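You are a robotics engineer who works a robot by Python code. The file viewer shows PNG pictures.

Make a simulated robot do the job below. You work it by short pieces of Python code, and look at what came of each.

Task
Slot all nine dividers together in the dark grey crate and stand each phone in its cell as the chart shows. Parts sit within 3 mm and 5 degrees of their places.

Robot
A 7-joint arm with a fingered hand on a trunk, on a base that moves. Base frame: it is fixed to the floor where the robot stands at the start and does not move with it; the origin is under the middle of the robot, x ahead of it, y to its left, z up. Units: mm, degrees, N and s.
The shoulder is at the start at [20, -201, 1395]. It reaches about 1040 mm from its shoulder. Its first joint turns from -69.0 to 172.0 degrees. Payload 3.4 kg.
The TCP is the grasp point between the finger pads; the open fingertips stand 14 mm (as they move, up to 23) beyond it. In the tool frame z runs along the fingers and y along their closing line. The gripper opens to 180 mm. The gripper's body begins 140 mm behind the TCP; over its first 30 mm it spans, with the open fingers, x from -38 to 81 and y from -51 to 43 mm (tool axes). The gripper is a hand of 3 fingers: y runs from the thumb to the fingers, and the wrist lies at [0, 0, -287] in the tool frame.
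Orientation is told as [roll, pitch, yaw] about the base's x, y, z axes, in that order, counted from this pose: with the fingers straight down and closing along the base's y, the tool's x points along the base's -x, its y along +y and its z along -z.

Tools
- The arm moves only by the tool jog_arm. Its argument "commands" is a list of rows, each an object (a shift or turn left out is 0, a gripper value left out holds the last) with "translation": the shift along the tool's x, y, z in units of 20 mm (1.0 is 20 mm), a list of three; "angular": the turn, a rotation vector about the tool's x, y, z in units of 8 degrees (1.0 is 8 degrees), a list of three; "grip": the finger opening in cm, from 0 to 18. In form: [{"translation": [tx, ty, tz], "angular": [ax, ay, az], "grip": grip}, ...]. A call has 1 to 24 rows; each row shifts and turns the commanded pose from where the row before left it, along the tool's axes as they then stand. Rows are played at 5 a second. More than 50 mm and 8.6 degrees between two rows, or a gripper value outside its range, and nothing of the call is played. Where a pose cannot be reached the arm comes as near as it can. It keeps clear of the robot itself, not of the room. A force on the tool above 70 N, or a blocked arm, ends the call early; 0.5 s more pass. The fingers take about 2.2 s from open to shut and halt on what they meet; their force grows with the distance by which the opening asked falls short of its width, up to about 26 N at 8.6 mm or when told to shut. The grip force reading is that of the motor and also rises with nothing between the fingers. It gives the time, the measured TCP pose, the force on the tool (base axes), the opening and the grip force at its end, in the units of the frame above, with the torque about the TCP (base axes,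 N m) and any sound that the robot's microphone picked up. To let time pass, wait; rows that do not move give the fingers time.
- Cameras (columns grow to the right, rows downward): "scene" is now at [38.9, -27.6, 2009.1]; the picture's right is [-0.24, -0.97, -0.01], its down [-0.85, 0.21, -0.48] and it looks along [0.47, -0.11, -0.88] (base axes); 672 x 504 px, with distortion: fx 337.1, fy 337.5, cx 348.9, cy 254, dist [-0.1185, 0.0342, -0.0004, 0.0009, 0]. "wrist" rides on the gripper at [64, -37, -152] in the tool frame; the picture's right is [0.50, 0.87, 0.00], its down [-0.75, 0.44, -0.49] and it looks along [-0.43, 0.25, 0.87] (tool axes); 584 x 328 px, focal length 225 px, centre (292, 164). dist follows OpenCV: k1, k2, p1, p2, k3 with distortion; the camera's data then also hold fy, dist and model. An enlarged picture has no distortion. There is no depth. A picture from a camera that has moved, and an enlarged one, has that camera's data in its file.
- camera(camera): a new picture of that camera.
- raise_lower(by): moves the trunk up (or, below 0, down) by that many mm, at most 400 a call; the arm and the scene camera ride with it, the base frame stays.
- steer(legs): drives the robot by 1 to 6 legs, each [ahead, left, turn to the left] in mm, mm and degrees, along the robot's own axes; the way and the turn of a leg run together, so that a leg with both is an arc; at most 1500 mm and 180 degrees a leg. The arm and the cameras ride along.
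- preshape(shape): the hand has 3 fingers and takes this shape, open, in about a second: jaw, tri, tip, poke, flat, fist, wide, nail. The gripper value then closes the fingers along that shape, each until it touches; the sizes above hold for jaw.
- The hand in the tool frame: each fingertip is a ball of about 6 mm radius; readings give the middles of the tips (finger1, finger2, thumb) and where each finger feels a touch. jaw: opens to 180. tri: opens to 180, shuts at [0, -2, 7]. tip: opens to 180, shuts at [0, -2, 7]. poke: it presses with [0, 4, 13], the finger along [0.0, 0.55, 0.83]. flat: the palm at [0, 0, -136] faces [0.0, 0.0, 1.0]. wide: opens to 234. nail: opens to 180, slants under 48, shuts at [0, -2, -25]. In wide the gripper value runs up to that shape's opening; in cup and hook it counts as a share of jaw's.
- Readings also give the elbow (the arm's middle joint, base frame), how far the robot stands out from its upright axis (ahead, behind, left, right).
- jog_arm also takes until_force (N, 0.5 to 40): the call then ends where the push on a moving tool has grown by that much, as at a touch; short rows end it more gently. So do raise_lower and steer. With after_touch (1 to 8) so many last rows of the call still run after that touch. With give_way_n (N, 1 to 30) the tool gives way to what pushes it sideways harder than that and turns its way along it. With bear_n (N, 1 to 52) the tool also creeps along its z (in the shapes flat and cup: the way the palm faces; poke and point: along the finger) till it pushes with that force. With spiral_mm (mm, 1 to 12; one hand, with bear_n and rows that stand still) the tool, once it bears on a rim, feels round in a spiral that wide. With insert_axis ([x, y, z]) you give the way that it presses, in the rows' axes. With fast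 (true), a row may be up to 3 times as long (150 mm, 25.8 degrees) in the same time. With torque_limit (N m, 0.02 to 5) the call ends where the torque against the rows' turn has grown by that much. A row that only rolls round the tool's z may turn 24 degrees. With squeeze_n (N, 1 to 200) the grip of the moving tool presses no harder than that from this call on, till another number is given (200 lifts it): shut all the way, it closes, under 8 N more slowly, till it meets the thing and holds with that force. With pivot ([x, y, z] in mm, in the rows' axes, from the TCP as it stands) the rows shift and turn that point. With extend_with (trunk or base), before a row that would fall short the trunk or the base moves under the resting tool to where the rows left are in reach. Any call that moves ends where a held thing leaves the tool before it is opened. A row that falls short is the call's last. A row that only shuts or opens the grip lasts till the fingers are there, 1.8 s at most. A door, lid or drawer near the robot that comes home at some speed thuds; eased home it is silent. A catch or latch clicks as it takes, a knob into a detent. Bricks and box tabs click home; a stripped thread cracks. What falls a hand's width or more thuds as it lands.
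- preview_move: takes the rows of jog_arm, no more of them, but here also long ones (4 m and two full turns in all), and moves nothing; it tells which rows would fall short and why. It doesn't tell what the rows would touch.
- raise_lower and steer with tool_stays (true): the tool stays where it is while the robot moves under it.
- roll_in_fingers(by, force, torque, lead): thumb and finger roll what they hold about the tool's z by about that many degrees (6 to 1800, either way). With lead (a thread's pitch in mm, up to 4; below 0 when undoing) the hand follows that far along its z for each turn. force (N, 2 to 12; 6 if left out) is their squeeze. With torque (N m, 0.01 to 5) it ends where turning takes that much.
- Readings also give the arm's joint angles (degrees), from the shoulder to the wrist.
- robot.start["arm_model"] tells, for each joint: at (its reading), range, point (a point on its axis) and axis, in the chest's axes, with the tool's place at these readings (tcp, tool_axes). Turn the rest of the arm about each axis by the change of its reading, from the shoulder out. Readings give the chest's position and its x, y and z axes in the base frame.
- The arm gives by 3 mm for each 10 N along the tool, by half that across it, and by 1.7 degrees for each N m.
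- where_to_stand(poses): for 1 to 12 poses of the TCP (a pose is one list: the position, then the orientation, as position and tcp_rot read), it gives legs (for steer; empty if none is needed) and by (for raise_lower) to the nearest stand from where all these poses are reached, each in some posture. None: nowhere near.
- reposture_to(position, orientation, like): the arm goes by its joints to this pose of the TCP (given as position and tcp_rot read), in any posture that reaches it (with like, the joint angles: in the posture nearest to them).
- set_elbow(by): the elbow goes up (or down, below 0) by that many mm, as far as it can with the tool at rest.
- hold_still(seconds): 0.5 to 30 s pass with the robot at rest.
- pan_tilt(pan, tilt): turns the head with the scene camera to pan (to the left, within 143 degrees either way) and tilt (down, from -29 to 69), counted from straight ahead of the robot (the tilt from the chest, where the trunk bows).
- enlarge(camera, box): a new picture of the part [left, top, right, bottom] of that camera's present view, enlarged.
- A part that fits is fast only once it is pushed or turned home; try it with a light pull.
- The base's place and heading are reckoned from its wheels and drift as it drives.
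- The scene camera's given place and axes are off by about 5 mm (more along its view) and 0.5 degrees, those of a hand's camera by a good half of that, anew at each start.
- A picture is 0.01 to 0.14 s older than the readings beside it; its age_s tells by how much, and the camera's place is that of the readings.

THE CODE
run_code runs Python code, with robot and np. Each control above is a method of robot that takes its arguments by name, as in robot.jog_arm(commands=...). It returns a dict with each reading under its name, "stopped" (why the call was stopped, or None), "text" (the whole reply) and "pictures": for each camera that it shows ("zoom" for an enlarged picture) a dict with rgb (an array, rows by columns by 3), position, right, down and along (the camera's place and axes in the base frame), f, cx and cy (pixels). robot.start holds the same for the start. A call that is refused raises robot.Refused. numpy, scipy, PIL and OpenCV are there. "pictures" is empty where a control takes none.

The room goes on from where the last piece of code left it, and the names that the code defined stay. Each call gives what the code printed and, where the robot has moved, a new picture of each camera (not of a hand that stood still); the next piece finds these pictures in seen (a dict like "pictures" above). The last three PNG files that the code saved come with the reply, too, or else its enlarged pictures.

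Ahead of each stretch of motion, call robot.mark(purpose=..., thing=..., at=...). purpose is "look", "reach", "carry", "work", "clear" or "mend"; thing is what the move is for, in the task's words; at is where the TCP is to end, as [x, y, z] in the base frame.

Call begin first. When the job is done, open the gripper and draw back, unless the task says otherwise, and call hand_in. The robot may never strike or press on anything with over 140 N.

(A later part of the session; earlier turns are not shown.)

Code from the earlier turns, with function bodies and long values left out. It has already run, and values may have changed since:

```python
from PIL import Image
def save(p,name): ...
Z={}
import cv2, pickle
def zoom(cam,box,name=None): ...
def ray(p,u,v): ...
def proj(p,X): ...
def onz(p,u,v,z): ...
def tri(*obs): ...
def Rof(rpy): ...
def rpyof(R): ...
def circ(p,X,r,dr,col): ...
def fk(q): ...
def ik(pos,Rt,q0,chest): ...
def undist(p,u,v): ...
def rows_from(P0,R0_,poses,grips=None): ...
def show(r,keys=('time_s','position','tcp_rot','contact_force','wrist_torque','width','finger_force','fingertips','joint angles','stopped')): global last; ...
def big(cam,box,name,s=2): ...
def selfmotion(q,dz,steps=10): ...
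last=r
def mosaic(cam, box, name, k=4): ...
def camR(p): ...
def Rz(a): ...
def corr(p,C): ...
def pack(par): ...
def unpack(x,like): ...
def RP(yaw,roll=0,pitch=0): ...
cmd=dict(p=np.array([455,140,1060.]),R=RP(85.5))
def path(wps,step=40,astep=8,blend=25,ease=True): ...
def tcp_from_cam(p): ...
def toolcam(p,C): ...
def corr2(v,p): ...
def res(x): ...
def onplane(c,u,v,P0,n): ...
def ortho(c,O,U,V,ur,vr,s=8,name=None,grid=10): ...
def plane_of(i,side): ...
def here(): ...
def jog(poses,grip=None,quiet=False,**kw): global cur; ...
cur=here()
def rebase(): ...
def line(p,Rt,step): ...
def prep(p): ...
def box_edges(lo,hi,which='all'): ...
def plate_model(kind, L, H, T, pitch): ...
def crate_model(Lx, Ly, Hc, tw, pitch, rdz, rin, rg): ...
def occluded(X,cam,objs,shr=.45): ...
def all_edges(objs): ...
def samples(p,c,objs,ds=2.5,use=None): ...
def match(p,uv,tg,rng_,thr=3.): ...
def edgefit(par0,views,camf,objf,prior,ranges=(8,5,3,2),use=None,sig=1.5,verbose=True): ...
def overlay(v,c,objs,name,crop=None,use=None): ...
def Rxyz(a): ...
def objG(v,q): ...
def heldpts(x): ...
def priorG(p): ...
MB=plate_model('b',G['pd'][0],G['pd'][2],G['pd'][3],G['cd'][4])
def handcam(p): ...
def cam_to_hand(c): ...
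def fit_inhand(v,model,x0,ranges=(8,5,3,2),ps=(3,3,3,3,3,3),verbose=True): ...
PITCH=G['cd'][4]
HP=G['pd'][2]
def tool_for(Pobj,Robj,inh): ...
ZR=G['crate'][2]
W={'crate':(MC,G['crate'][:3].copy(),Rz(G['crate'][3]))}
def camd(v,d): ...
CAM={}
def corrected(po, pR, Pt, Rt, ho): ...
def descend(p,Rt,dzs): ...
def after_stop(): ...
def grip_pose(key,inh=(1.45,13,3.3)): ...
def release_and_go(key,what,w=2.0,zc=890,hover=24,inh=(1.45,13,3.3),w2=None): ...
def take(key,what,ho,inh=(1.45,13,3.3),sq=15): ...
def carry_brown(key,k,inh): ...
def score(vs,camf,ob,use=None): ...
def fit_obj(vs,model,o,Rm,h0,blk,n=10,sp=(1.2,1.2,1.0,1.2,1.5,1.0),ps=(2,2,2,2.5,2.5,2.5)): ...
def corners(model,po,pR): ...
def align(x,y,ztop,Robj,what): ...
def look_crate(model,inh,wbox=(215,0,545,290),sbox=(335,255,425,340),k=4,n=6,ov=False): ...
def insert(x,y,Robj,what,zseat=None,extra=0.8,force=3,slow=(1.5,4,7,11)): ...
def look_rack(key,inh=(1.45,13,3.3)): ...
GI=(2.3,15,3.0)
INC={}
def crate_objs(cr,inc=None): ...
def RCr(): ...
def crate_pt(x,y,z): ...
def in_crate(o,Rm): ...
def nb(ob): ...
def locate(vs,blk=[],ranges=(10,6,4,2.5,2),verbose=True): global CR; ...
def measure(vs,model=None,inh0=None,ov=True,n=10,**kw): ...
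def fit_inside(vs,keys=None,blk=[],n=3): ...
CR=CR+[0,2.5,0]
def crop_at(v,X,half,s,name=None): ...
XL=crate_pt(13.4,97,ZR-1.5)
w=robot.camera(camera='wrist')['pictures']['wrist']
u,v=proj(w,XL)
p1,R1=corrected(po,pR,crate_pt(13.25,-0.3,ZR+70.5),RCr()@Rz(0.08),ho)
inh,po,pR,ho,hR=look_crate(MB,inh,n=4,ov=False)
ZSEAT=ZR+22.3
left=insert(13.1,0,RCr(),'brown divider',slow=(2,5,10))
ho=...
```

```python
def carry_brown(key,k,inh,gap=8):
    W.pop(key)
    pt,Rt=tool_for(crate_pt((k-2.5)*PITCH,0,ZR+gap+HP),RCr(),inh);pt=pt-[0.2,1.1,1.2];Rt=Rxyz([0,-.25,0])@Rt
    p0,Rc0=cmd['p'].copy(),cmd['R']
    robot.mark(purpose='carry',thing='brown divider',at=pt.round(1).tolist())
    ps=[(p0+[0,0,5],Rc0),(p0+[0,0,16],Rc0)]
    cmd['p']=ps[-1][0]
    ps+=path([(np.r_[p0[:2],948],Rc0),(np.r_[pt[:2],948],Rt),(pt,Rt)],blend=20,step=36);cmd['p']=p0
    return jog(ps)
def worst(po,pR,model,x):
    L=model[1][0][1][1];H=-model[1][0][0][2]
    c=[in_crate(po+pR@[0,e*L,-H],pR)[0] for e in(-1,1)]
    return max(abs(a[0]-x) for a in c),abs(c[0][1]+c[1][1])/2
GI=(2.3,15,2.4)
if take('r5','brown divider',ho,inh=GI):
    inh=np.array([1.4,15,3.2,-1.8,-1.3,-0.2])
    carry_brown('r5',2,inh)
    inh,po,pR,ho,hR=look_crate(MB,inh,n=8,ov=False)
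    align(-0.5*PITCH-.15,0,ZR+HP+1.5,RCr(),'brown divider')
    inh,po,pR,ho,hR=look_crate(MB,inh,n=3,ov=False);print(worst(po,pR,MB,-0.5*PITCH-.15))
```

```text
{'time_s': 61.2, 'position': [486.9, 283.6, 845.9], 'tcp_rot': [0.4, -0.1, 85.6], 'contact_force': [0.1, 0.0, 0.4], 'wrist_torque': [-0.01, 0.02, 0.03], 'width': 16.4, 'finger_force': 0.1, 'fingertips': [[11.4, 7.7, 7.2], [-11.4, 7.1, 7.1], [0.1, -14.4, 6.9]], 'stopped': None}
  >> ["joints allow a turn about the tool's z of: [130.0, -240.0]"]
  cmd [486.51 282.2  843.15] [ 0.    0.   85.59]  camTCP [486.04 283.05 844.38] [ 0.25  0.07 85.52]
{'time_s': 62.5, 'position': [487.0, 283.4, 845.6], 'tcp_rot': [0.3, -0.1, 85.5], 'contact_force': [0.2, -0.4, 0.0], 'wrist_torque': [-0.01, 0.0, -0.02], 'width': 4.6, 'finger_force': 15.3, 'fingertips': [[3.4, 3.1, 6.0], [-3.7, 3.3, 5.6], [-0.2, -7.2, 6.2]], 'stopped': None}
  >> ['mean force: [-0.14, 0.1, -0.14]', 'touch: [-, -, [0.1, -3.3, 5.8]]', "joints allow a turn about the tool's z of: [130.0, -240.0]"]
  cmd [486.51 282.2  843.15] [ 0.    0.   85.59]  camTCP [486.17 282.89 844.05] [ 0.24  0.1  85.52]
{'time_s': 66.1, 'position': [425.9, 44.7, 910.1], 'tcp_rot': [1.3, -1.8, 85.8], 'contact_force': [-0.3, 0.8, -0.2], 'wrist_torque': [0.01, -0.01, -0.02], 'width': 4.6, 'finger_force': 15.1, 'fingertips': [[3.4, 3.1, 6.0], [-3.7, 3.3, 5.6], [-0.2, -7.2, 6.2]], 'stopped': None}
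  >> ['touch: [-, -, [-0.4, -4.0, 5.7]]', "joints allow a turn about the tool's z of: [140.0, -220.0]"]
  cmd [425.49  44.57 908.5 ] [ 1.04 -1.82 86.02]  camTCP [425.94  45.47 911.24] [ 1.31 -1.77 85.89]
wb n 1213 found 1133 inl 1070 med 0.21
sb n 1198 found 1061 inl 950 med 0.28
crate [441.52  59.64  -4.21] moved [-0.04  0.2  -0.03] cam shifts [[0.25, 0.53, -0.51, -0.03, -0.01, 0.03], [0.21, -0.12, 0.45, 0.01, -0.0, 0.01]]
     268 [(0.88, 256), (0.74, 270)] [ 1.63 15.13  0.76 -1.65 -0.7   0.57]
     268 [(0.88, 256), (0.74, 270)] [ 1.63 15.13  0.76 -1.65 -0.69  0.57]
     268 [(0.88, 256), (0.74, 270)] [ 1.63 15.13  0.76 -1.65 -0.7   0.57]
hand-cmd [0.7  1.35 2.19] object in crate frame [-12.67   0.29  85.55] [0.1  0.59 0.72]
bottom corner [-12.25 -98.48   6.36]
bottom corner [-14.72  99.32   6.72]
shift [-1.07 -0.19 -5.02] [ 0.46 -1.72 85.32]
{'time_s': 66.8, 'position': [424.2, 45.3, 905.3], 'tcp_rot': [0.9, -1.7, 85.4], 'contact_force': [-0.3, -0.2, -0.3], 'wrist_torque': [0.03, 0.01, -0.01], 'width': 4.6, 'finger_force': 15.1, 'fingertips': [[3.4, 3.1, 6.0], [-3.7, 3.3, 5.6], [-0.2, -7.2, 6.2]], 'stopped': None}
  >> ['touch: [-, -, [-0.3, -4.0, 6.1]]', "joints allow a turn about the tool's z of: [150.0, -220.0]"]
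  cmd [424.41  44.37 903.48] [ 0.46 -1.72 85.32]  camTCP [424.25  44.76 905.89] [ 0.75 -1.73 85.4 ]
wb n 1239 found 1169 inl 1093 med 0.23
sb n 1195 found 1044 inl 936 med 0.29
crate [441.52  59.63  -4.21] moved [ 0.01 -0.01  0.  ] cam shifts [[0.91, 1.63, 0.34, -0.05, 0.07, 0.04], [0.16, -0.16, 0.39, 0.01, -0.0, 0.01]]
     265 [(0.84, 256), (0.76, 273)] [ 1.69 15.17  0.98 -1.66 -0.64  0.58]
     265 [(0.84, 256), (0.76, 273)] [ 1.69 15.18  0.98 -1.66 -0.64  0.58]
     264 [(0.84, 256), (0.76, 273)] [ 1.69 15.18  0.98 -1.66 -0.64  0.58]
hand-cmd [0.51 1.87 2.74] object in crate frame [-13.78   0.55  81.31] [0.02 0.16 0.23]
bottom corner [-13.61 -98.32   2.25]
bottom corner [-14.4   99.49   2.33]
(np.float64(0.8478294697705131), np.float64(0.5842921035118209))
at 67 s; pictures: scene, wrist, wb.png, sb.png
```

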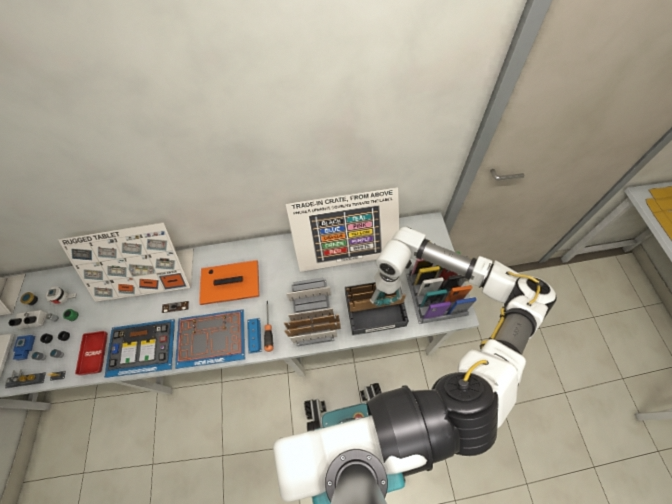

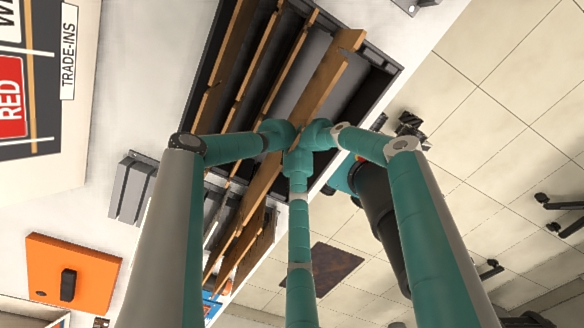

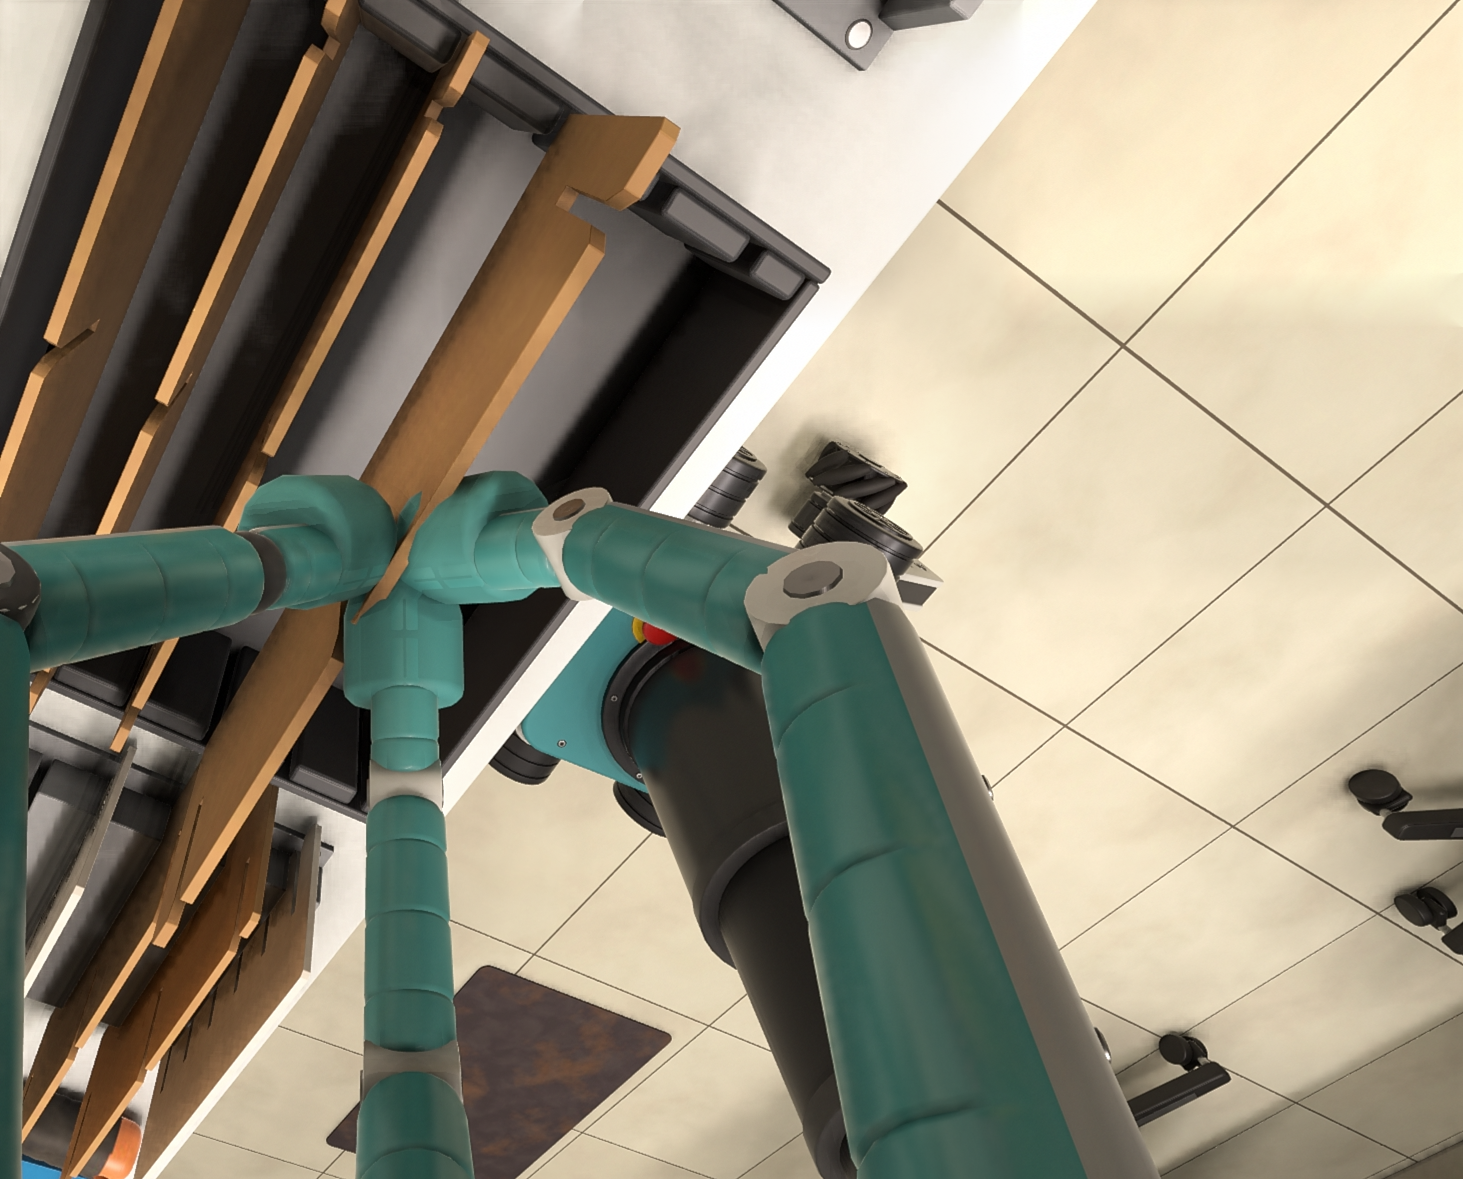

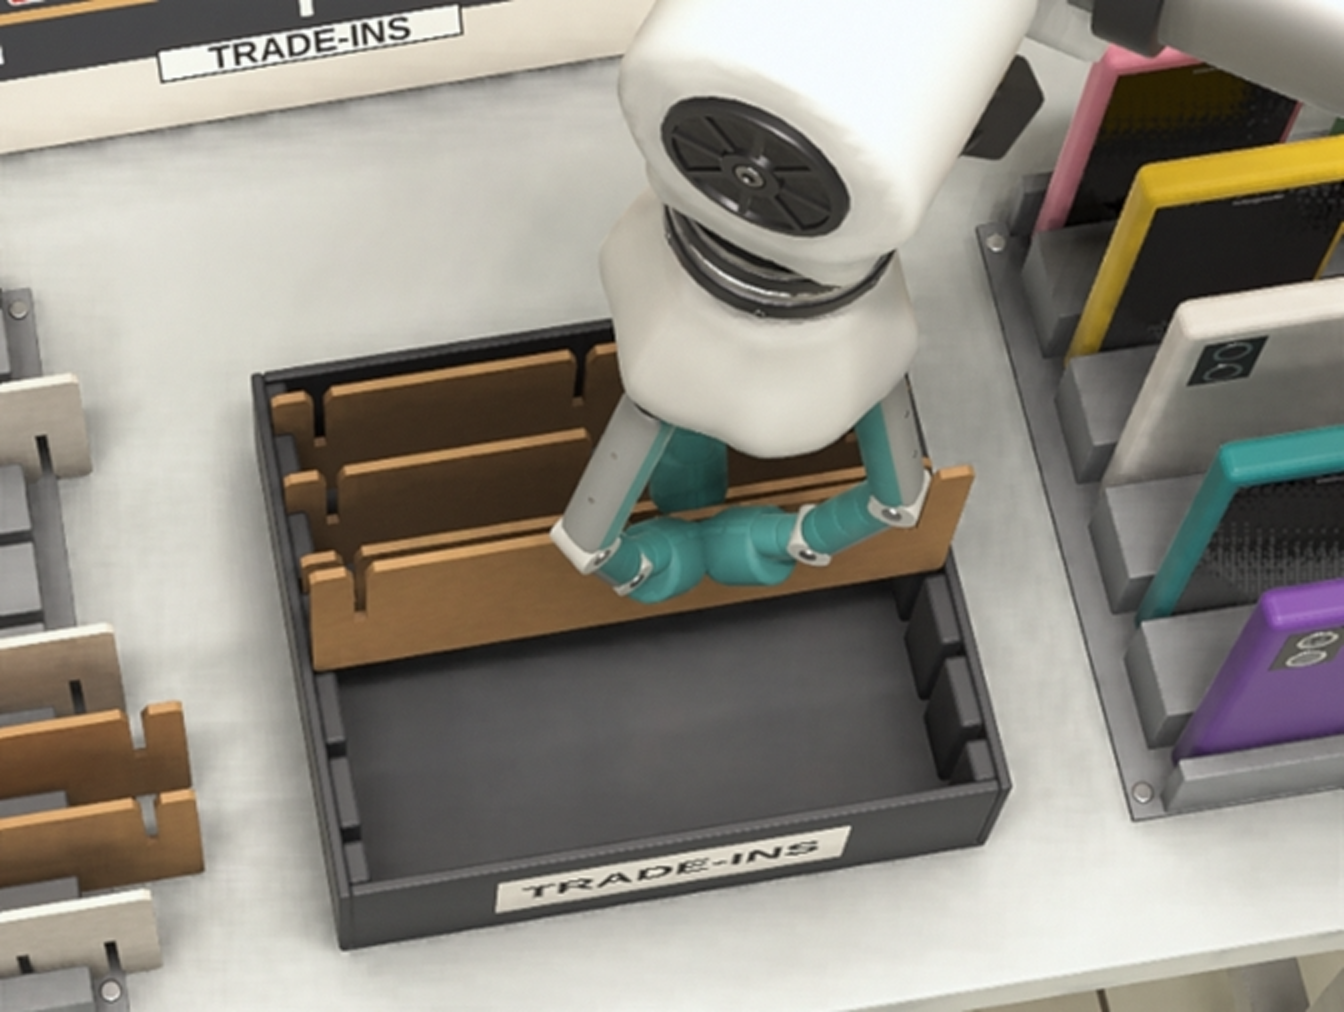

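```python
def enter(x,y,Robj,what,zbot=-4.5,H=None):
    H=H or HP
    p1,R1=corrected(po,pR,crate_pt(x,y,po[2]),Robj,ho);D=po[2]-(ZR+zbot+H)
    robot.mark(purpose='carry',thing=what,at=(p1-[0,0,D]).round(1).tolist())
    r=jog(descend(p1,R1,[.5,1.2]+list(np.linspace(1.2,D,4)[1:])),until_force=2.5)
    if r['stopped']: after_stop()
def entered(po,pR,zmax=-2.6):
    c=[in_crate(po+pR@[0,e*98.9,-HP],pR)[0][2] for e in(-1,1)];return max(c)<zmax and abs(c[0]-c[1])<2
def finish_brown(k,nxt,gi,what2='brown divider'):
    global ho
    left=insert((k-2.5)*PITCH-.2,0,RCr(),'brown divider',slow=(2,5,10))
    if left<1.5:
        INC['c%d'%k]=(MB,np.array([(k-2.5)*PITCH,0,22.3,0,0,0.]))
        release_and_go(nxt,what2,w=1.4,inh=gi);ho=look_rack(nxt,gi);big('scene',(335,265,425,340),'sc');return True
enter(-0.5*PITCH-.15,0,RCr(),'brown divider')
inh,po,pR,ho,hR=look_crate(MB,inh,n=3,ov=False)
GI=(2.8,15,3.0)
if entered(po,pR): finish_brown(2,'r3',GI)
```

```text
{'time_s': 68.2, 'position': [425.8, 43.6, 898.6], 'tcp_rot': [0.4, -1.7, 85.0], 'contact_force': [1.1, -1.1, 0.1], 'wrist_torque': [-0.02, 0.02, 0.0], 'width': 4.6, 'finger_force': 15.5, 'fingertips': [[3.4, 3.1, 6.0], [-3.7, 3.3, 5.6], [-0.2, -7.2, 6.2]], 'stopped': None}
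  >> ['touch: [-, -, [0.8, -4.3, 6.6]]', "joints allow a turn about the tool's z of: [150.0, -220.0]"]
  cmd [424.55  43.82 896.69] [ 0.3 -1.7 85.1]  camTCP [424.22  45.13 898.88] [ 0.33 -1.7  85.  ]
wb n 1200 found 1137 inl 1065 med 0.21
sb n 1199 found 1054 inl 951 med 0.29
crate [441.52  59.64  -4.22] moved [-0.01  0.01 -0.01] cam shifts [[0.79, 0.19, 0.98, -0.05, 0.06, -0.04], [0.13, -0.1, 0.4, 0.01, -0.0, 0.01]]
     279 [(0.88, 256), (0.78, 274)] [ 1.66 15.11  0.99 -1.64 -0.61  0.66]
     278 [(0.88, 256), (0.77, 274)] [ 1.66 15.1   0.99 -1.63 -0.61  0.66]
     136 [(0.54, 257), (0.57, 272)] [ 1.62 18.15  0.91 -1.67 -0.59  0.67]
hand-cmd [0.35 1.39 3.15] object in crate frame [-13.63  -0.58  74.94] [ 0.01 -0.24 -0.17]
bottom corner [-13.6  -99.47  -4.1 ]
bottom corner [-13.    98.34  -4.06]
{'time_s': 71.6, 'position': [426.0, 44.8, 846.8], 'tcp_rot': [0.6, -1.7, 85.4], 'contact_force': [-0.7, -0.9, 0.2], 'wrist_torque': [-0.02, -0.01, 0.01], 'width': 4.7, 'finger_force': 15.3, 'fingertips': [[3.4, 3.1, 6.0], [-3.7, 3.3, 5.6], [-0.2, -7.2, 6.2]], 'stopped': "stopped in row 10: the force on the tool changed by as much as was asked; the commanded pose now lies on the row's line, as far along as the tool got"}
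  >> ['touch: [-, -, [0.3, -3.8, 5.5]]', "joints allow a turn about the tool's z of: [130.0, -220.0]", "stopped in row 10: the force on the tool changed by as much as was asked; the commanded pose now lies on the row's line, as far along as the tool got"]
  cmd [424.66  44.38 843.26] [ 0.54 -1.69 85.27]  camTCP [425.78  45.55 845.53] [ 0.55 -1.7  85.21]
left to go 2.1045186300176058
at 72 s; pictures: scene, wrist, wb.png, sb.png
```

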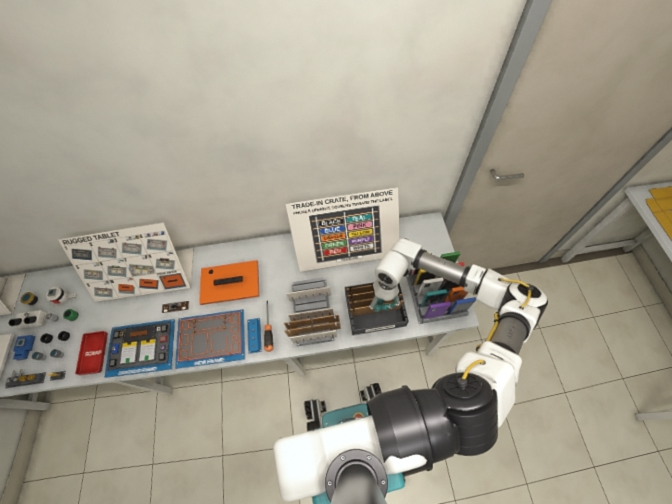

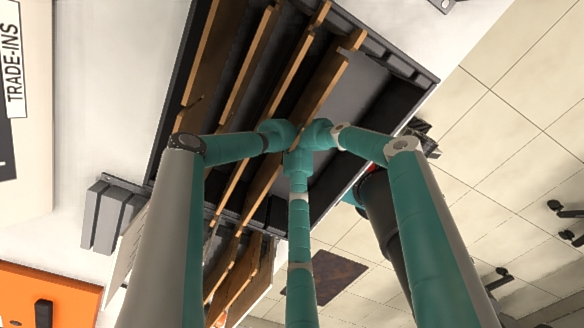

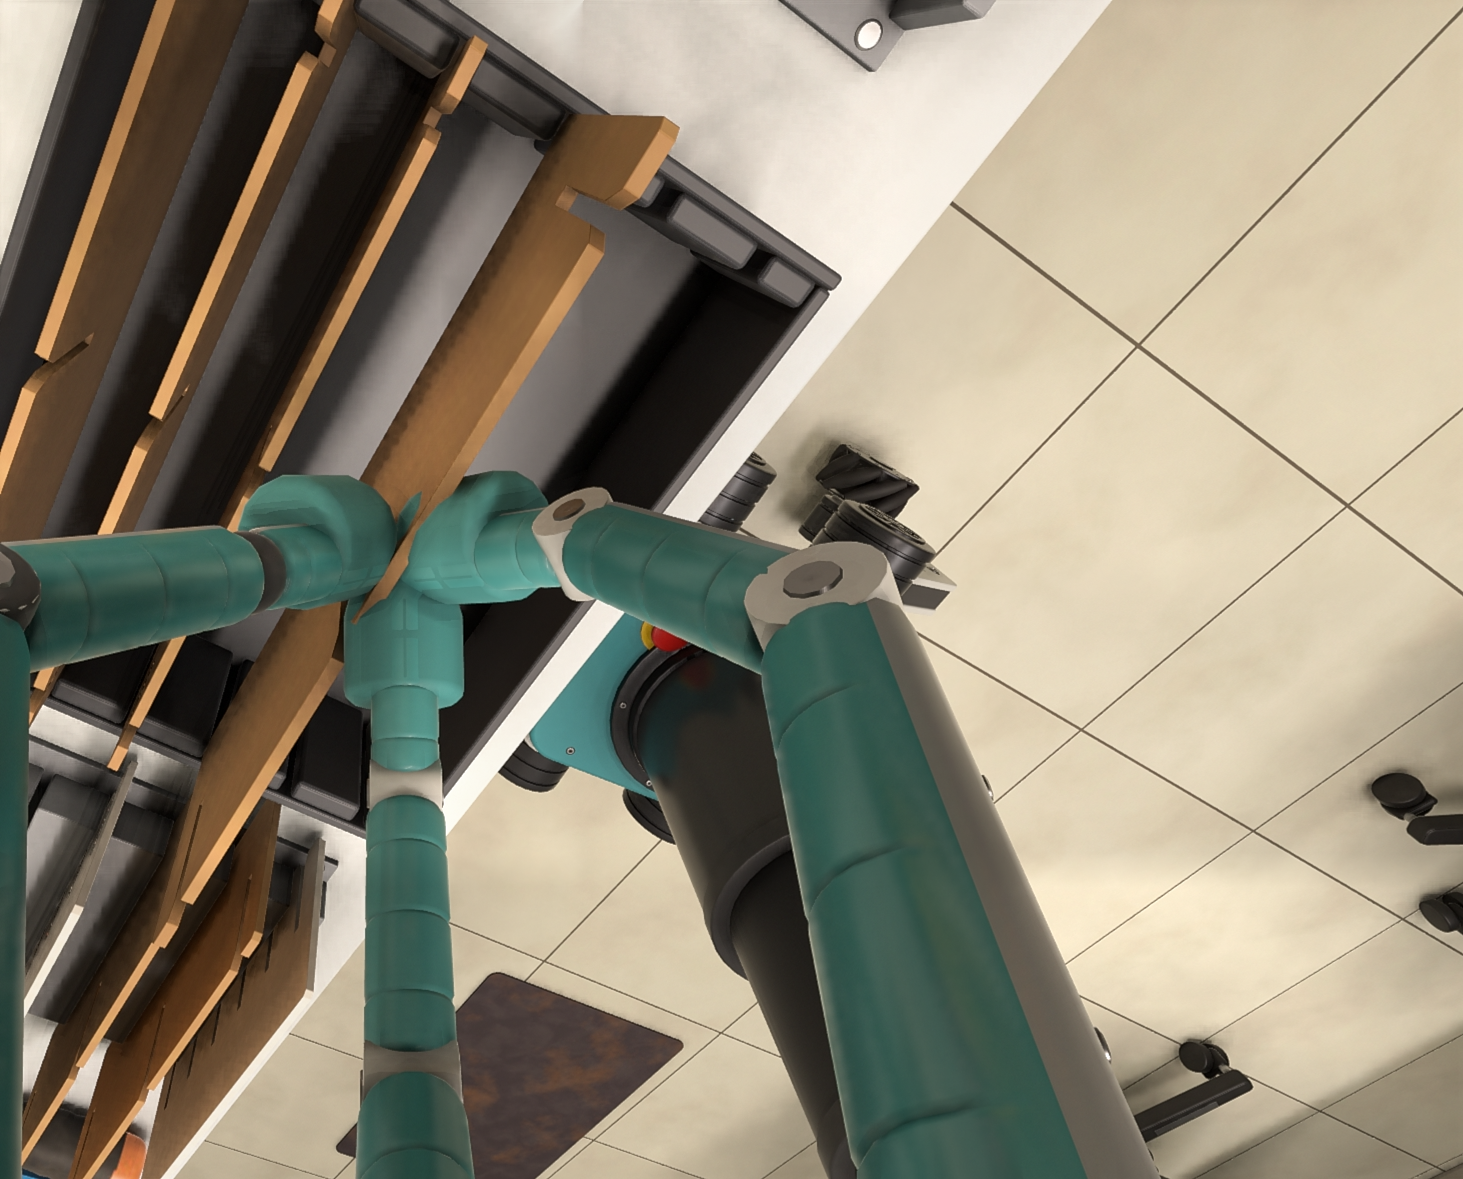

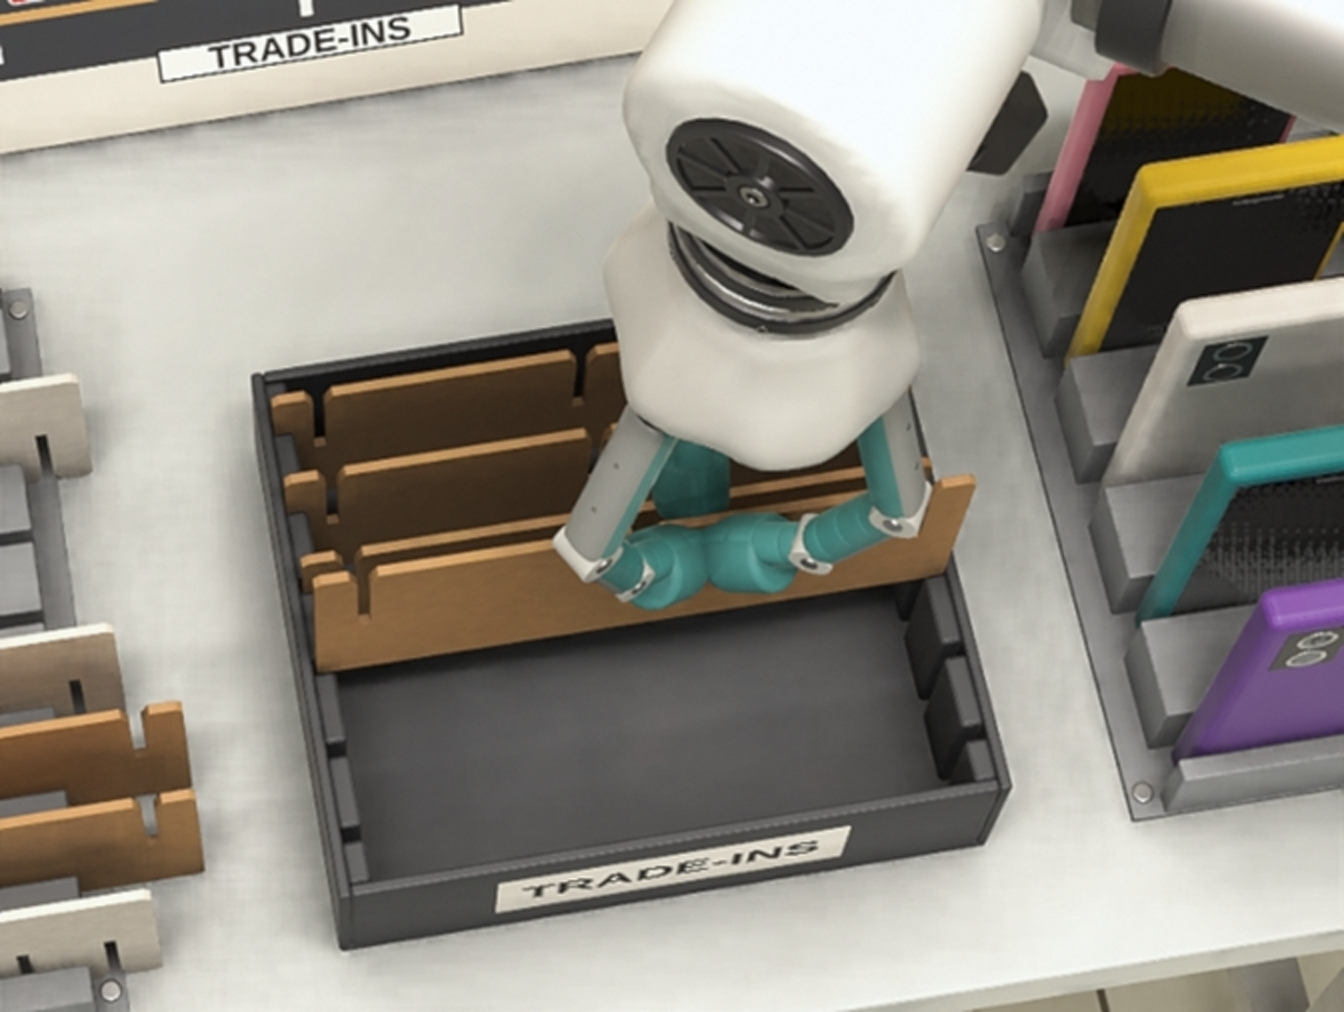

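```python
def zmeas(): return (cur[0][2]+last['position'][2])/2
def insert(x,y,Robj,what,zseat=None,extra=0.5,force=3,slow=(1.5,4,7,11)):
    zseat=ZSEAT if zseat is None else zseat;z0=zmeas()
    p1,R1=corrected(po,pR,crate_pt(x,y,po[2]),Robj,ho);D=po[2]-zseat+extra
    dz=list(slow)+list(np.linspace(slow[-1],D-5,6)[1:])+[D-2,D]
    robot.mark(purpose='carry',thing=what,at=(p1-[0,0,D]).round(1).tolist())
    r=jog(descend(p1,R1,dz),until_force=force)
    if r['stopped']: after_stop()
    left=D-extra-(z0-zmeas());print('left to go',left)
    return left if r['stopped'] else 0
INC['c2']=(MB,np.array([(2-2.5)*PITCH,0,22.3,0,0,0.]))
release_and_go('r3','brown divider',w=1.4,inh=GI);ho=look_rack('r3',GI)
def brown_to_mouth(key,k):
    global inh,po,pR,ho,hR
    if not take(key,'brown divider',ho,inh=GI): return
    inh=np.array([1.4,15,2.8,-1.8,-1.1,0.0])
    carry_brown(key,k,inh)
    inh,po,pR,ho,hR=look_crate(MB,inh,n=8,ov=False)
    x=(k-2.5)*PITCH-.15
    align(x,0,ZR+HP+1.5,RCr(),'brown divider')
    inh,po,pR,ho,hR=look_crate(MB,inh,n=3,ov=False);print(worst(po,pR,MB,x))
brown_to_mouth('r3',1)
```

```text
{'time_s': 73.1, 'position': [426.0, 45.5, 845.8], 'tcp_rot': [0.6, -1.7, 85.4], 'contact_force': [1.0, 0.4, 1.0], 'wrist_torque': [0.01, 0.0, 0.02], 'width': 15.6, 'finger_force': 0.1, 'fingertips': [[11.2, 6.6, 7.0], [-11.5, 6.7, 7.2], [-0.3, -13.2, 7.3]], 'stopped': None}
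  >> ['mean force: [-0.5, -0.34, 0.61]', "joints allow a turn about the tool's z of: [130.0, -220.0]"]
  cmd [424.66  44.38 846.16] [ 0.54 -1.69 85.27]  camTCP [426.    46.1  845.55] [ 0.54 -1.72 85.22]
{'time_s': 75.7, 'position': [431.4, 283.6, 869.0], 'tcp_rot': [0.2, -0.2, 85.5], 'contact_force': [0.2, 0.6, 0.5], 'wrist_torque': [0.03, -0.01, 0.0], 'width': 13.1, 'finger_force': 0.1, 'fingertips': [[11.2, 6.6, 7.0], [-11.5, 6.7, 7.2], [-0.3, -13.2, 7.3]], 'stopped': None}
  >> ["joints allow a turn about the tool's z of: [130.0, -250.0]"]
  cmd [430.9  284.76 866.37] [ 0.    0.   85.57]  camTCP [431.3  285.51 869.34] [ 0.16 -0.03 85.52]
wa n 960 found 925 inl 859 med 0.24
crate [441.9   59.55  -4.06] moved [ 0.38 -0.09  0.15] cam shifts [[-0.12, -1.25, 0.44, 0.01, -0.04, 0.03]]
hand-cmd [ 0.35 -0.47  3.4 ] to go [ -1.05   2.17 -26.5 ]
{'time_s': 77.2, 'position': [431.3, 286.4, 840.9], 'tcp_rot': [0.2, -0.2, 85.6], 'contact_force': [-0.8, -0.7, -0.2], 'wrist_torque': [0.0, -0.01, 0.04], 'width': 13.1, 'finger_force': 0.1, 'fingertips': [[11.2, 6.6, 7.0], [-11.5, 6.7, 7.2], [-0.3, -13.2, 7.3]], 'stopped': None}
  >> ["joints allow a turn about the tool's z of: [130.0, -250.0]"]
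  cmd [429.85 286.93 839.87] [ 0.    0.   85.57]  camTCP [431.09 286.9  842.38] [ 0.13 -0.08 85.6 ]
{'time_s': 78.3, 'position': [431.2, 286.4, 840.5], 'tcp_rot': [0.1, -0.2, 85.5], 'contact_force': [0.9, -0.9, 0.9], 'wrist_torque': [0.02, 0.0, -0.02], 'width': 1.0, 'finger_force': 15.0, 'fingertips': [[3.8, 3.7, 6.8], [-3.7, 3.6, 7.5], [0.0, -5.7, 6.9]], 'stopped': None}
  >> ['mean force: [-0.16, 0.04, 0.0]', 'touch: [[2.4, 2.2, 7.4], [-1.6, 1.6, 6.8], [0.2, -3.3, 6.1]]', "joints allow a turn about the tool's z of: [130.0, -250.0]"]
  cmd [429.85 286.93 839.87] [ 0.    0.   85.57]  camTCP [430.95 286.85 841.99] [ 0.12 -0.1  85.58]
{'time_s': 81.9, 'position': [400.6, 46.0, 910.7], 'tcp_rot': [1.0, -1.5, 85.9], 'contact_force': [0.0, 0.0, -0.5], 'wrist_torque': [-0.02, -0.03, -0.01], 'width': 1.1, 'finger_force': 15.3, 'fingertips': [[3.8, 3.7, 6.8], [-3.7, 3.6, 7.5], [0.0, -5.7, 6.9]], 'stopped': None}
  >> ['touch: [-, -, [-0.2, -3.3, 6.0]]', "joints allow a turn about the tool's z of: [140.0, -230.0]"]
  cmd [399.09  46.54 908.9 ] [ 0.85 -1.82 85.94]  camTCP [399.22  44.75 909.46] [ 1.02 -1.46 86.01]
wb n 641 found 568 inl 515 med 0.44
sb n 1096 found 906 inl 806 med 0.33
crate [441.45  59.67  -4.22] moved [-0.45  0.11 -0.16] cam shifts [[1.83, -0.13, 3.81, -0.06, 0.01, -0.01], [0.2, -0.21, 0.47, 0.01, 0.0, -0.0]]
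     227 [(0.71, 264), (0.73, 278)] [-0.32 16.97  0.36 -1.67 -1.13 -0.19]
     226 [(0.71, 264), (0.72, 278)] [-0.32 16.97  0.36 -1.67 -1.13 -0.19]
     92 [(0.76, 265), (0.19, 280)] [ 1.1  14.99  6.11 -2.04 -0.77 -0.07]
hand-cmd [ 1.95 -2.08  4.31] object in crate frame [-39.57  -1.19  87.67] [-0.27 -0.1   0.03]
bottom corner [ -39.37 -100.47    9.12]
bottom corner [-39.48  97.34   8.18]
shift [-0.71  1.25 -7.23] [ 0.95 -2.09 85.91]
{'time_s': 82.8, 'position': [399.2, 46.4, 901.5], 'tcp_rot': [1.0, -2.0, 86.0], 'contact_force': [0.3, 0.0, 0.6], 'wrist_torque': [-0.02, 0.0, 0.0], 'width': 1.1, 'finger_force': 14.7, 'fingertips': [[3.8, 3.7, 6.8], [-3.7, 3.6, 7.5], [0.0, -5.7, 6.9]], 'stopped': None}
  >> ['touch: [-, -, [-0.3, -3.0, 6.7]]', "joints allow a turn about the tool's z of: [140.0, -230.0]"]
  cmd [398.39  47.79 901.66] [ 0.95 -2.09 85.91]  camTCP [397.77  49.23 902.41] [ 0.94 -1.97 86.05]
wb n 636 found 589 inl 559 med 0.19
sb n 1082 found 897 inl 793 med 0.35
crate [441.5   59.67  -4.22] moved [0.05 0.   0.  ] cam shifts [[1.44, -0.06, 0.88, -0.01, -0.01, -0.09], [0.13, -0.14, 0.45, 0.01, -0.0, 0.01]]
     283 [(0.91, 260), (0.74, 280)] [ 0.67 14.76  4.32 -2.05 -0.83 -0.07]
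     281 [(0.91, 260), (0.74, 280)] [ 0.67 14.76  4.33 -2.05 -0.82 -0.07]
     281 [(0.9, 260), (0.74, 280)] [ 0.67 14.76  4.33 -2.05 -0.82 -0.07]
hand-cmd [0.96 1.41 1.61] object in crate frame [-40.58   1.06  81.78] [-0.09  0.1   0.12]
bottom corner [-40.52 -97.96   2.91]
bottom corner [-40.93  99.85   2.6 ]
(np.float64(0.5755522926018415), np.float64(0.9424367668443665))
at 83 s; pictures: scene, wrist, wa.png, wb.png, sb.png
```

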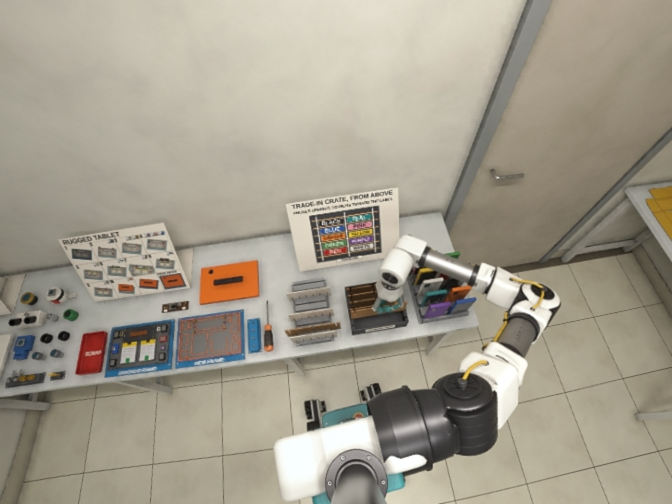

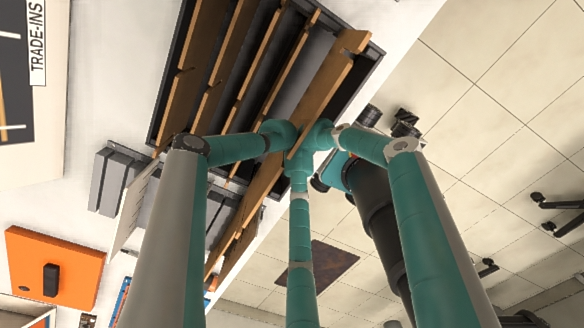

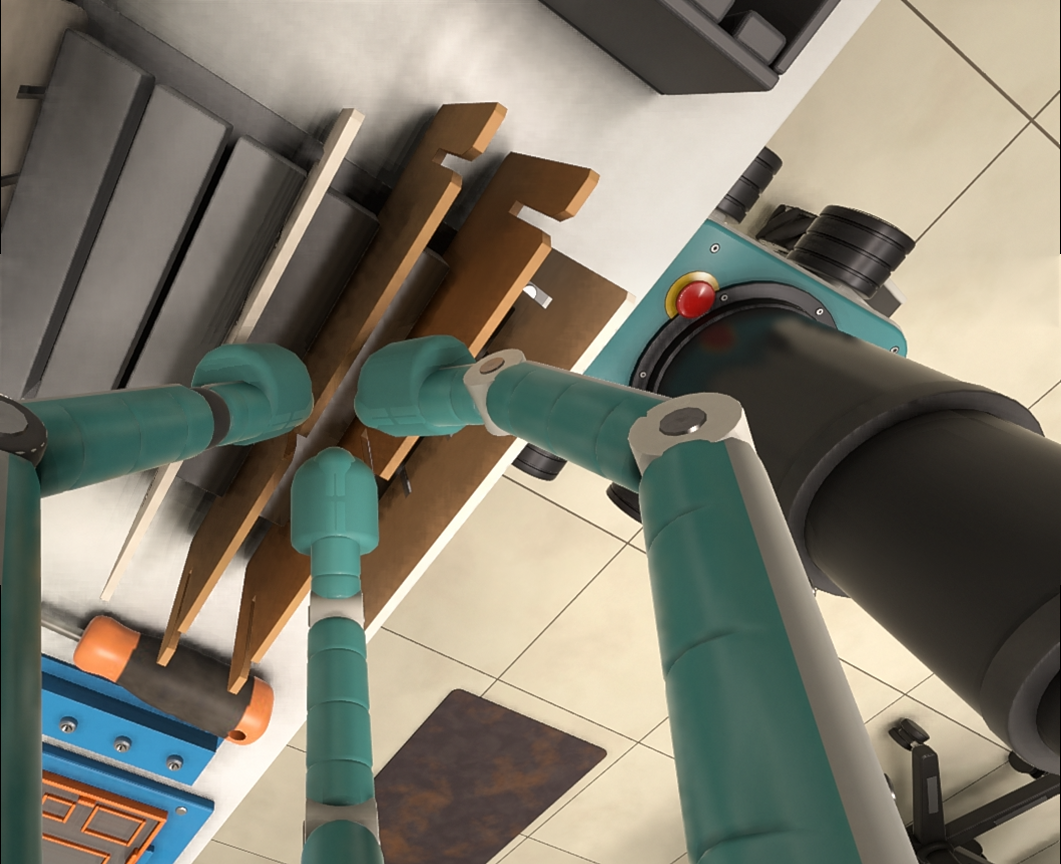

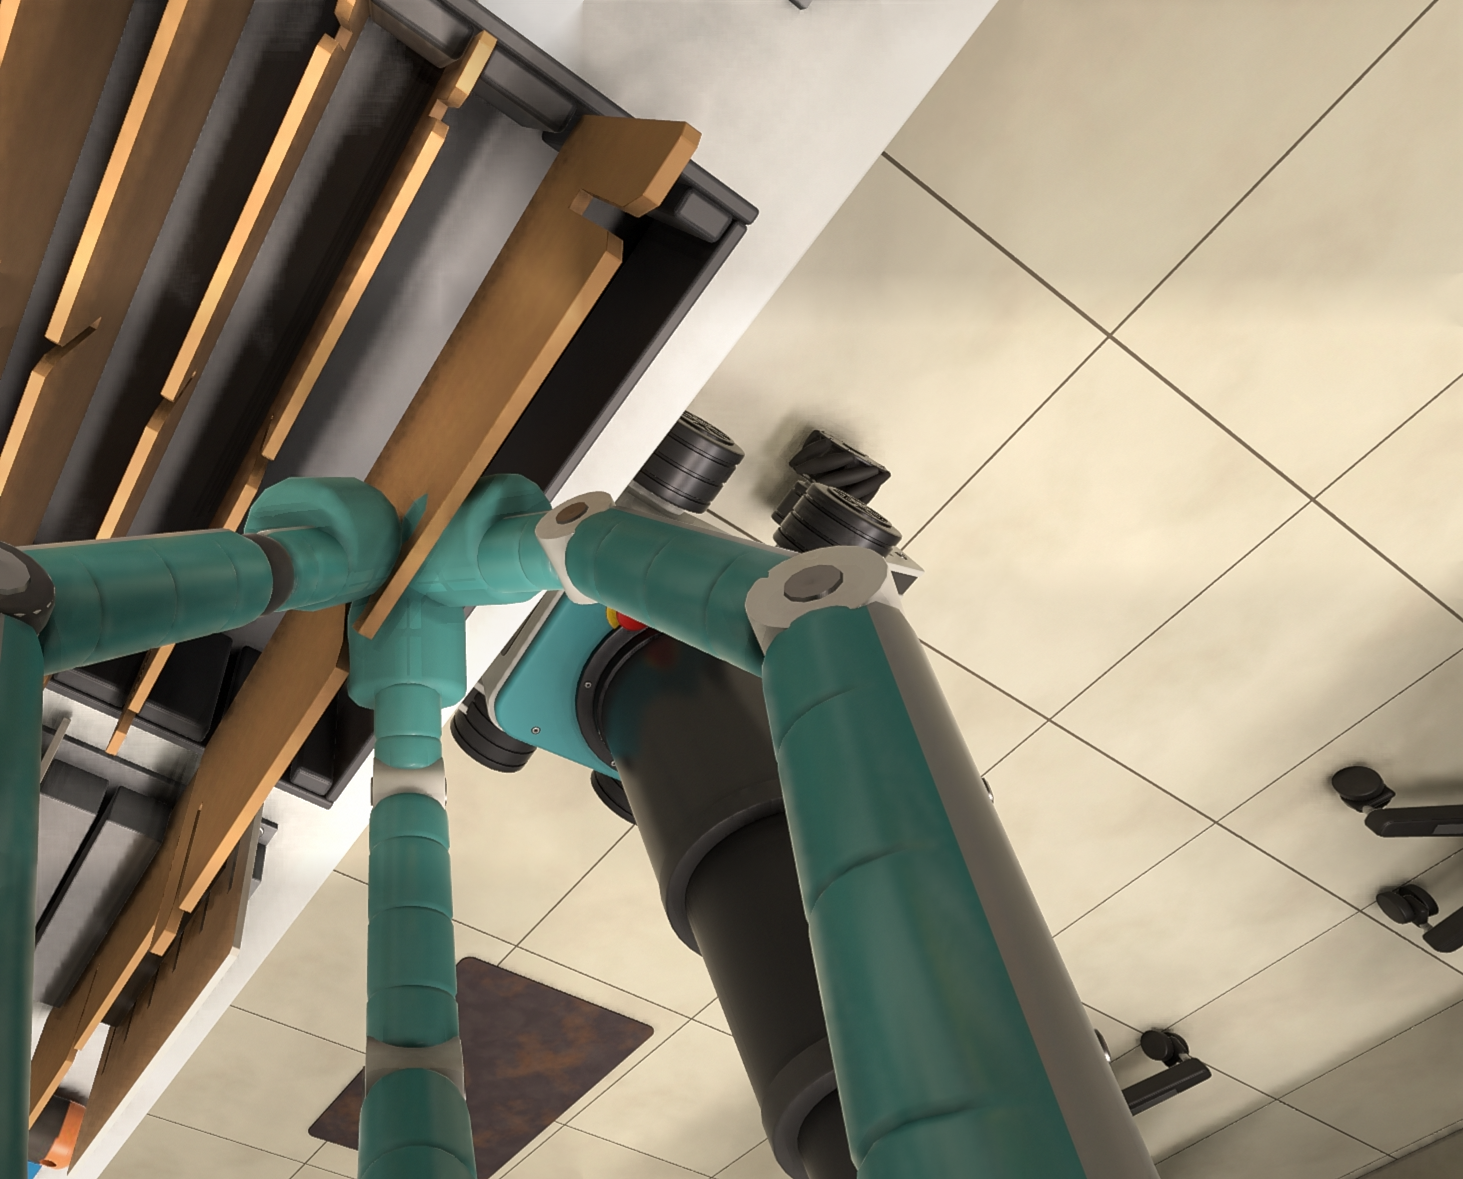

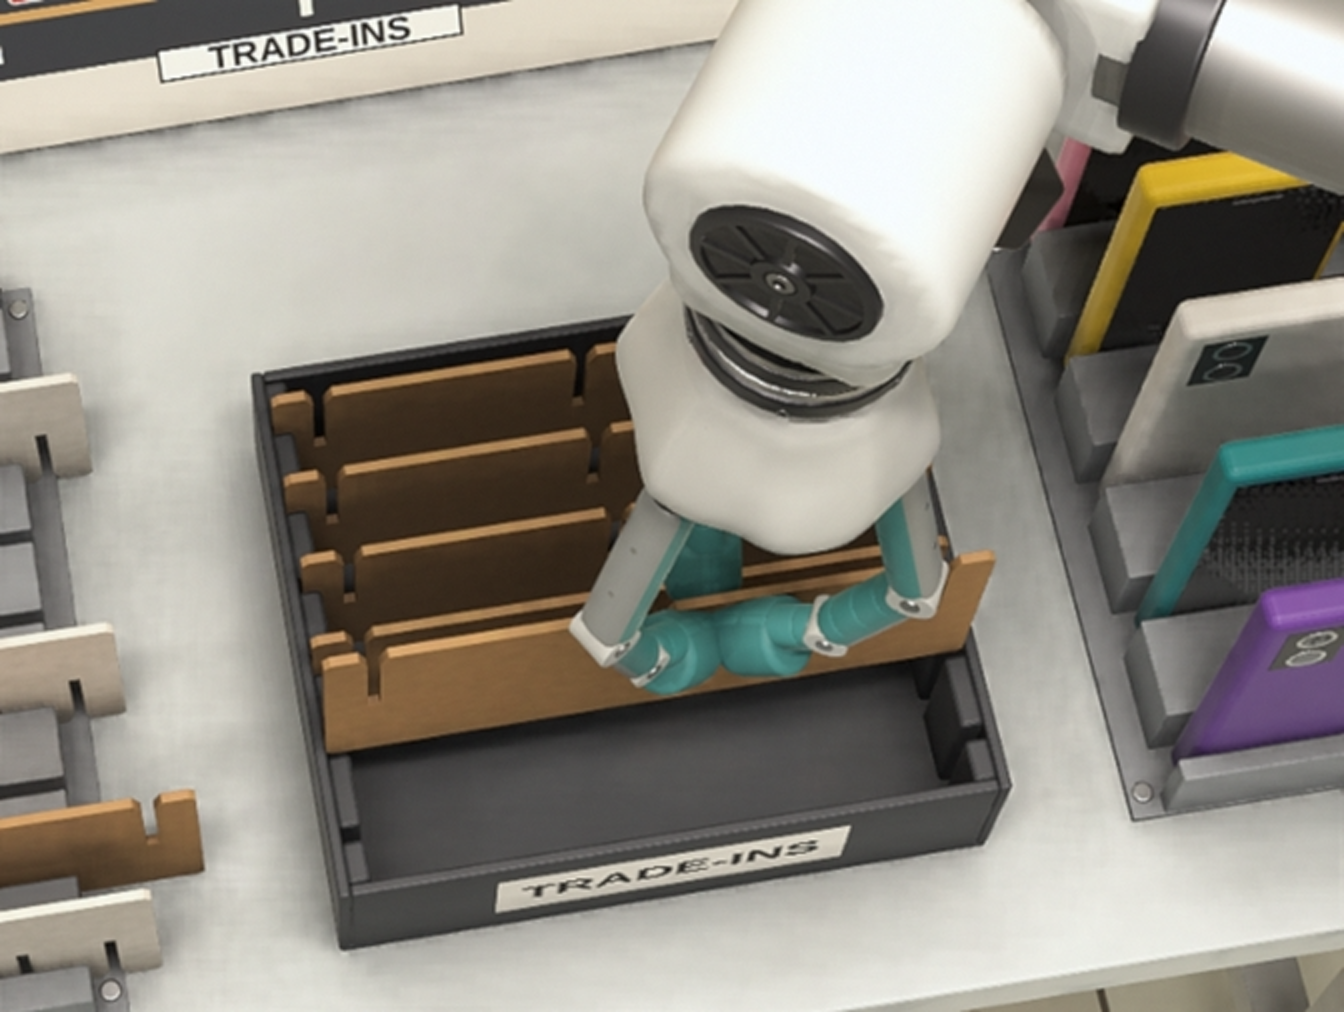

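```python
FITTED=set()
def locate(vs,blk=[],ranges=(10,6,4,2.5,2),verbose=True):
    global CR
    cr0=CR.copy();stat=list(W.values());_c={};ks=list(INC)
    def of(v,q):
        key=q['cr'].tobytes()
        if key not in _c:
            if len(_c)>3:_c.clear()
            co=crate_objs(q['cr']);_c[key]=co[:1]+[o if k in FITTED else nb([o])[0] for k,o in zip(ks,co[1:])]+stat+blk
        return _c[key]
    sg=np.array([[1,1,1,.1,.1,.1] if Z[v]['cam']=='wrist' else [.7,.7,.7,.03,.03,.03] for v in vs])
    best=None
    for trial in range(3):
        p0=dict(cr=cr0,d=np.zeros((len(vs),6)))
        for i,v in enumerate(vs):
            if Z[v]['cam']=='wrist' and trial: # start from the TCP reading too
                p0['d'][i,:3]=(Z[v]['tcp'][0]-tcp_from_cam(Z[v])[0])*(1 if trial==1 else .5)+[0,.6,.6]
        cf=lambda v,q:camd(v,q['d'][vs.index(v)])
        p,sd=edgefit(p0,vs,cf,of,lambda q:np.r_[(q['cr']-cr0)/[2,2,.7],(q['d']/sg).ravel()],ranges=ranges if trial<2 else (14,)+tuple(ranges),verbose=False)
        sc=score(vs,lambda v:cf(v,p),of(None,p))
        if best is None or sc[0]>best[0][0]:best=(sc,p)
        if trial==0 and min(a[0] for a,v in zip(sc[1],vs) if Z[v]['cam']=='wrist' or len(vs)==1)>.76:break
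    p=best[1];CR=p['cr']
    for i,v in enumerate(vs):CAM[v]=camd(v,p['d'][i])
    print('crate',CR,'moved',CR-cr0,'fit',best[0][1],'cam shifts',p['d'].round(2).tolist())
def look_crate(model,inh,wbox=(130,0,450,290),sbox=(335,255,425,340),k=4,n=6,ov=False,**kw):
    mosaic('wrist',wbox,'wb',k);big('scene',sbox,'sb')
    out=measure(['wb','sb'],model,inh,n=n,ov=ov,**kw);corners(model,out[1],out[2]);return out
mosaic('wrist',(130,0,450,290),'wb',4)
inh,po,pR,ho,hR=measure(['wb','sb'],MB,inh,n=2,ov=False);corners(MB,po,pR)
fit_inside(['wb','sb'],blk=nb([(MB,po,pR)]),n=3)
```

```text
crate [441.52  59.68  -4.22] moved [0.02 0.01 0.  ] fit [(0.69, 1277), (0.69, 1087)] cam shifts [[1.45, -0.2, 0.75, 0.03, -0.0, -0.09], [0.14, -0.14, 0.4, 0.01, -0.0, 0.01]]
     286 [(0.91, 263), (0.75, 279)] [ 0.69 14.8   4.4  -2.08 -0.82 -0.05]
     285 [(0.91, 263), (0.75, 279)] [ 0.69 14.81  4.4  -2.08 -0.82 -0.05]
hand-cmd [0.95 1.38 1.53] object in crate frame [-40.58   1.05  81.78] [-0.08  0.12  0.12]
bottom corner [-40.53 -97.97   2.9 ]
bottom corner [-40.95  99.84   2.61]
     179 [(0.96, 210), (0.48, 235)] [66.57  0.25 21.99  0.04 -0.01 -0.05]
     179 [(0.95, 210), (0.48, 235)] [66.58  0.25 21.98  0.05 -0.01 -0.05]
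     178 [(0.95, 210), (0.48, 235)] [66.57  0.25 21.99  0.05 -0.01 -0.05]
     161 [(0.73, 228), (0.57, 237)] [39.81  0.53 22.06  0.24 -0.06  0.  ]
     161 [(0.72, 228), (0.57, 237)] [39.81  0.53 22.06  0.24 -0.06  0.  ]
     161 [(0.73, 228), (0.57, 237)] [39.81  0.53 22.08  0.24 -0.06  0.  ]
     159 [(0.94, 182), (0.49, 227)] [12.9  -0.4  22.24 -0.03 -0.1  -0.04]
     159 [(0.94, 182), (0.48, 227)] [12.9  -0.42 22.22 -0.02 -0.1  -0.04]
     158 [(0.94, 182), (0.48, 226)] [12.9  -0.4  22.24 -0.04 -0.1  -0.04]
     216 [(0.9, 248), (0.75, 151)] [-13.21   0.75  22.27   0.01   0.1   -0.01]
     216 [(0.9, 248), (0.75, 151)] [-13.21   0.75  22.27   0.01   0.1   -0.01]
     216 [(0.9, 248), (0.75, 151)] [-13.21   0.75  22.27   0.01   0.1   -0.01]
at 83 s; pictures: wb.png
```

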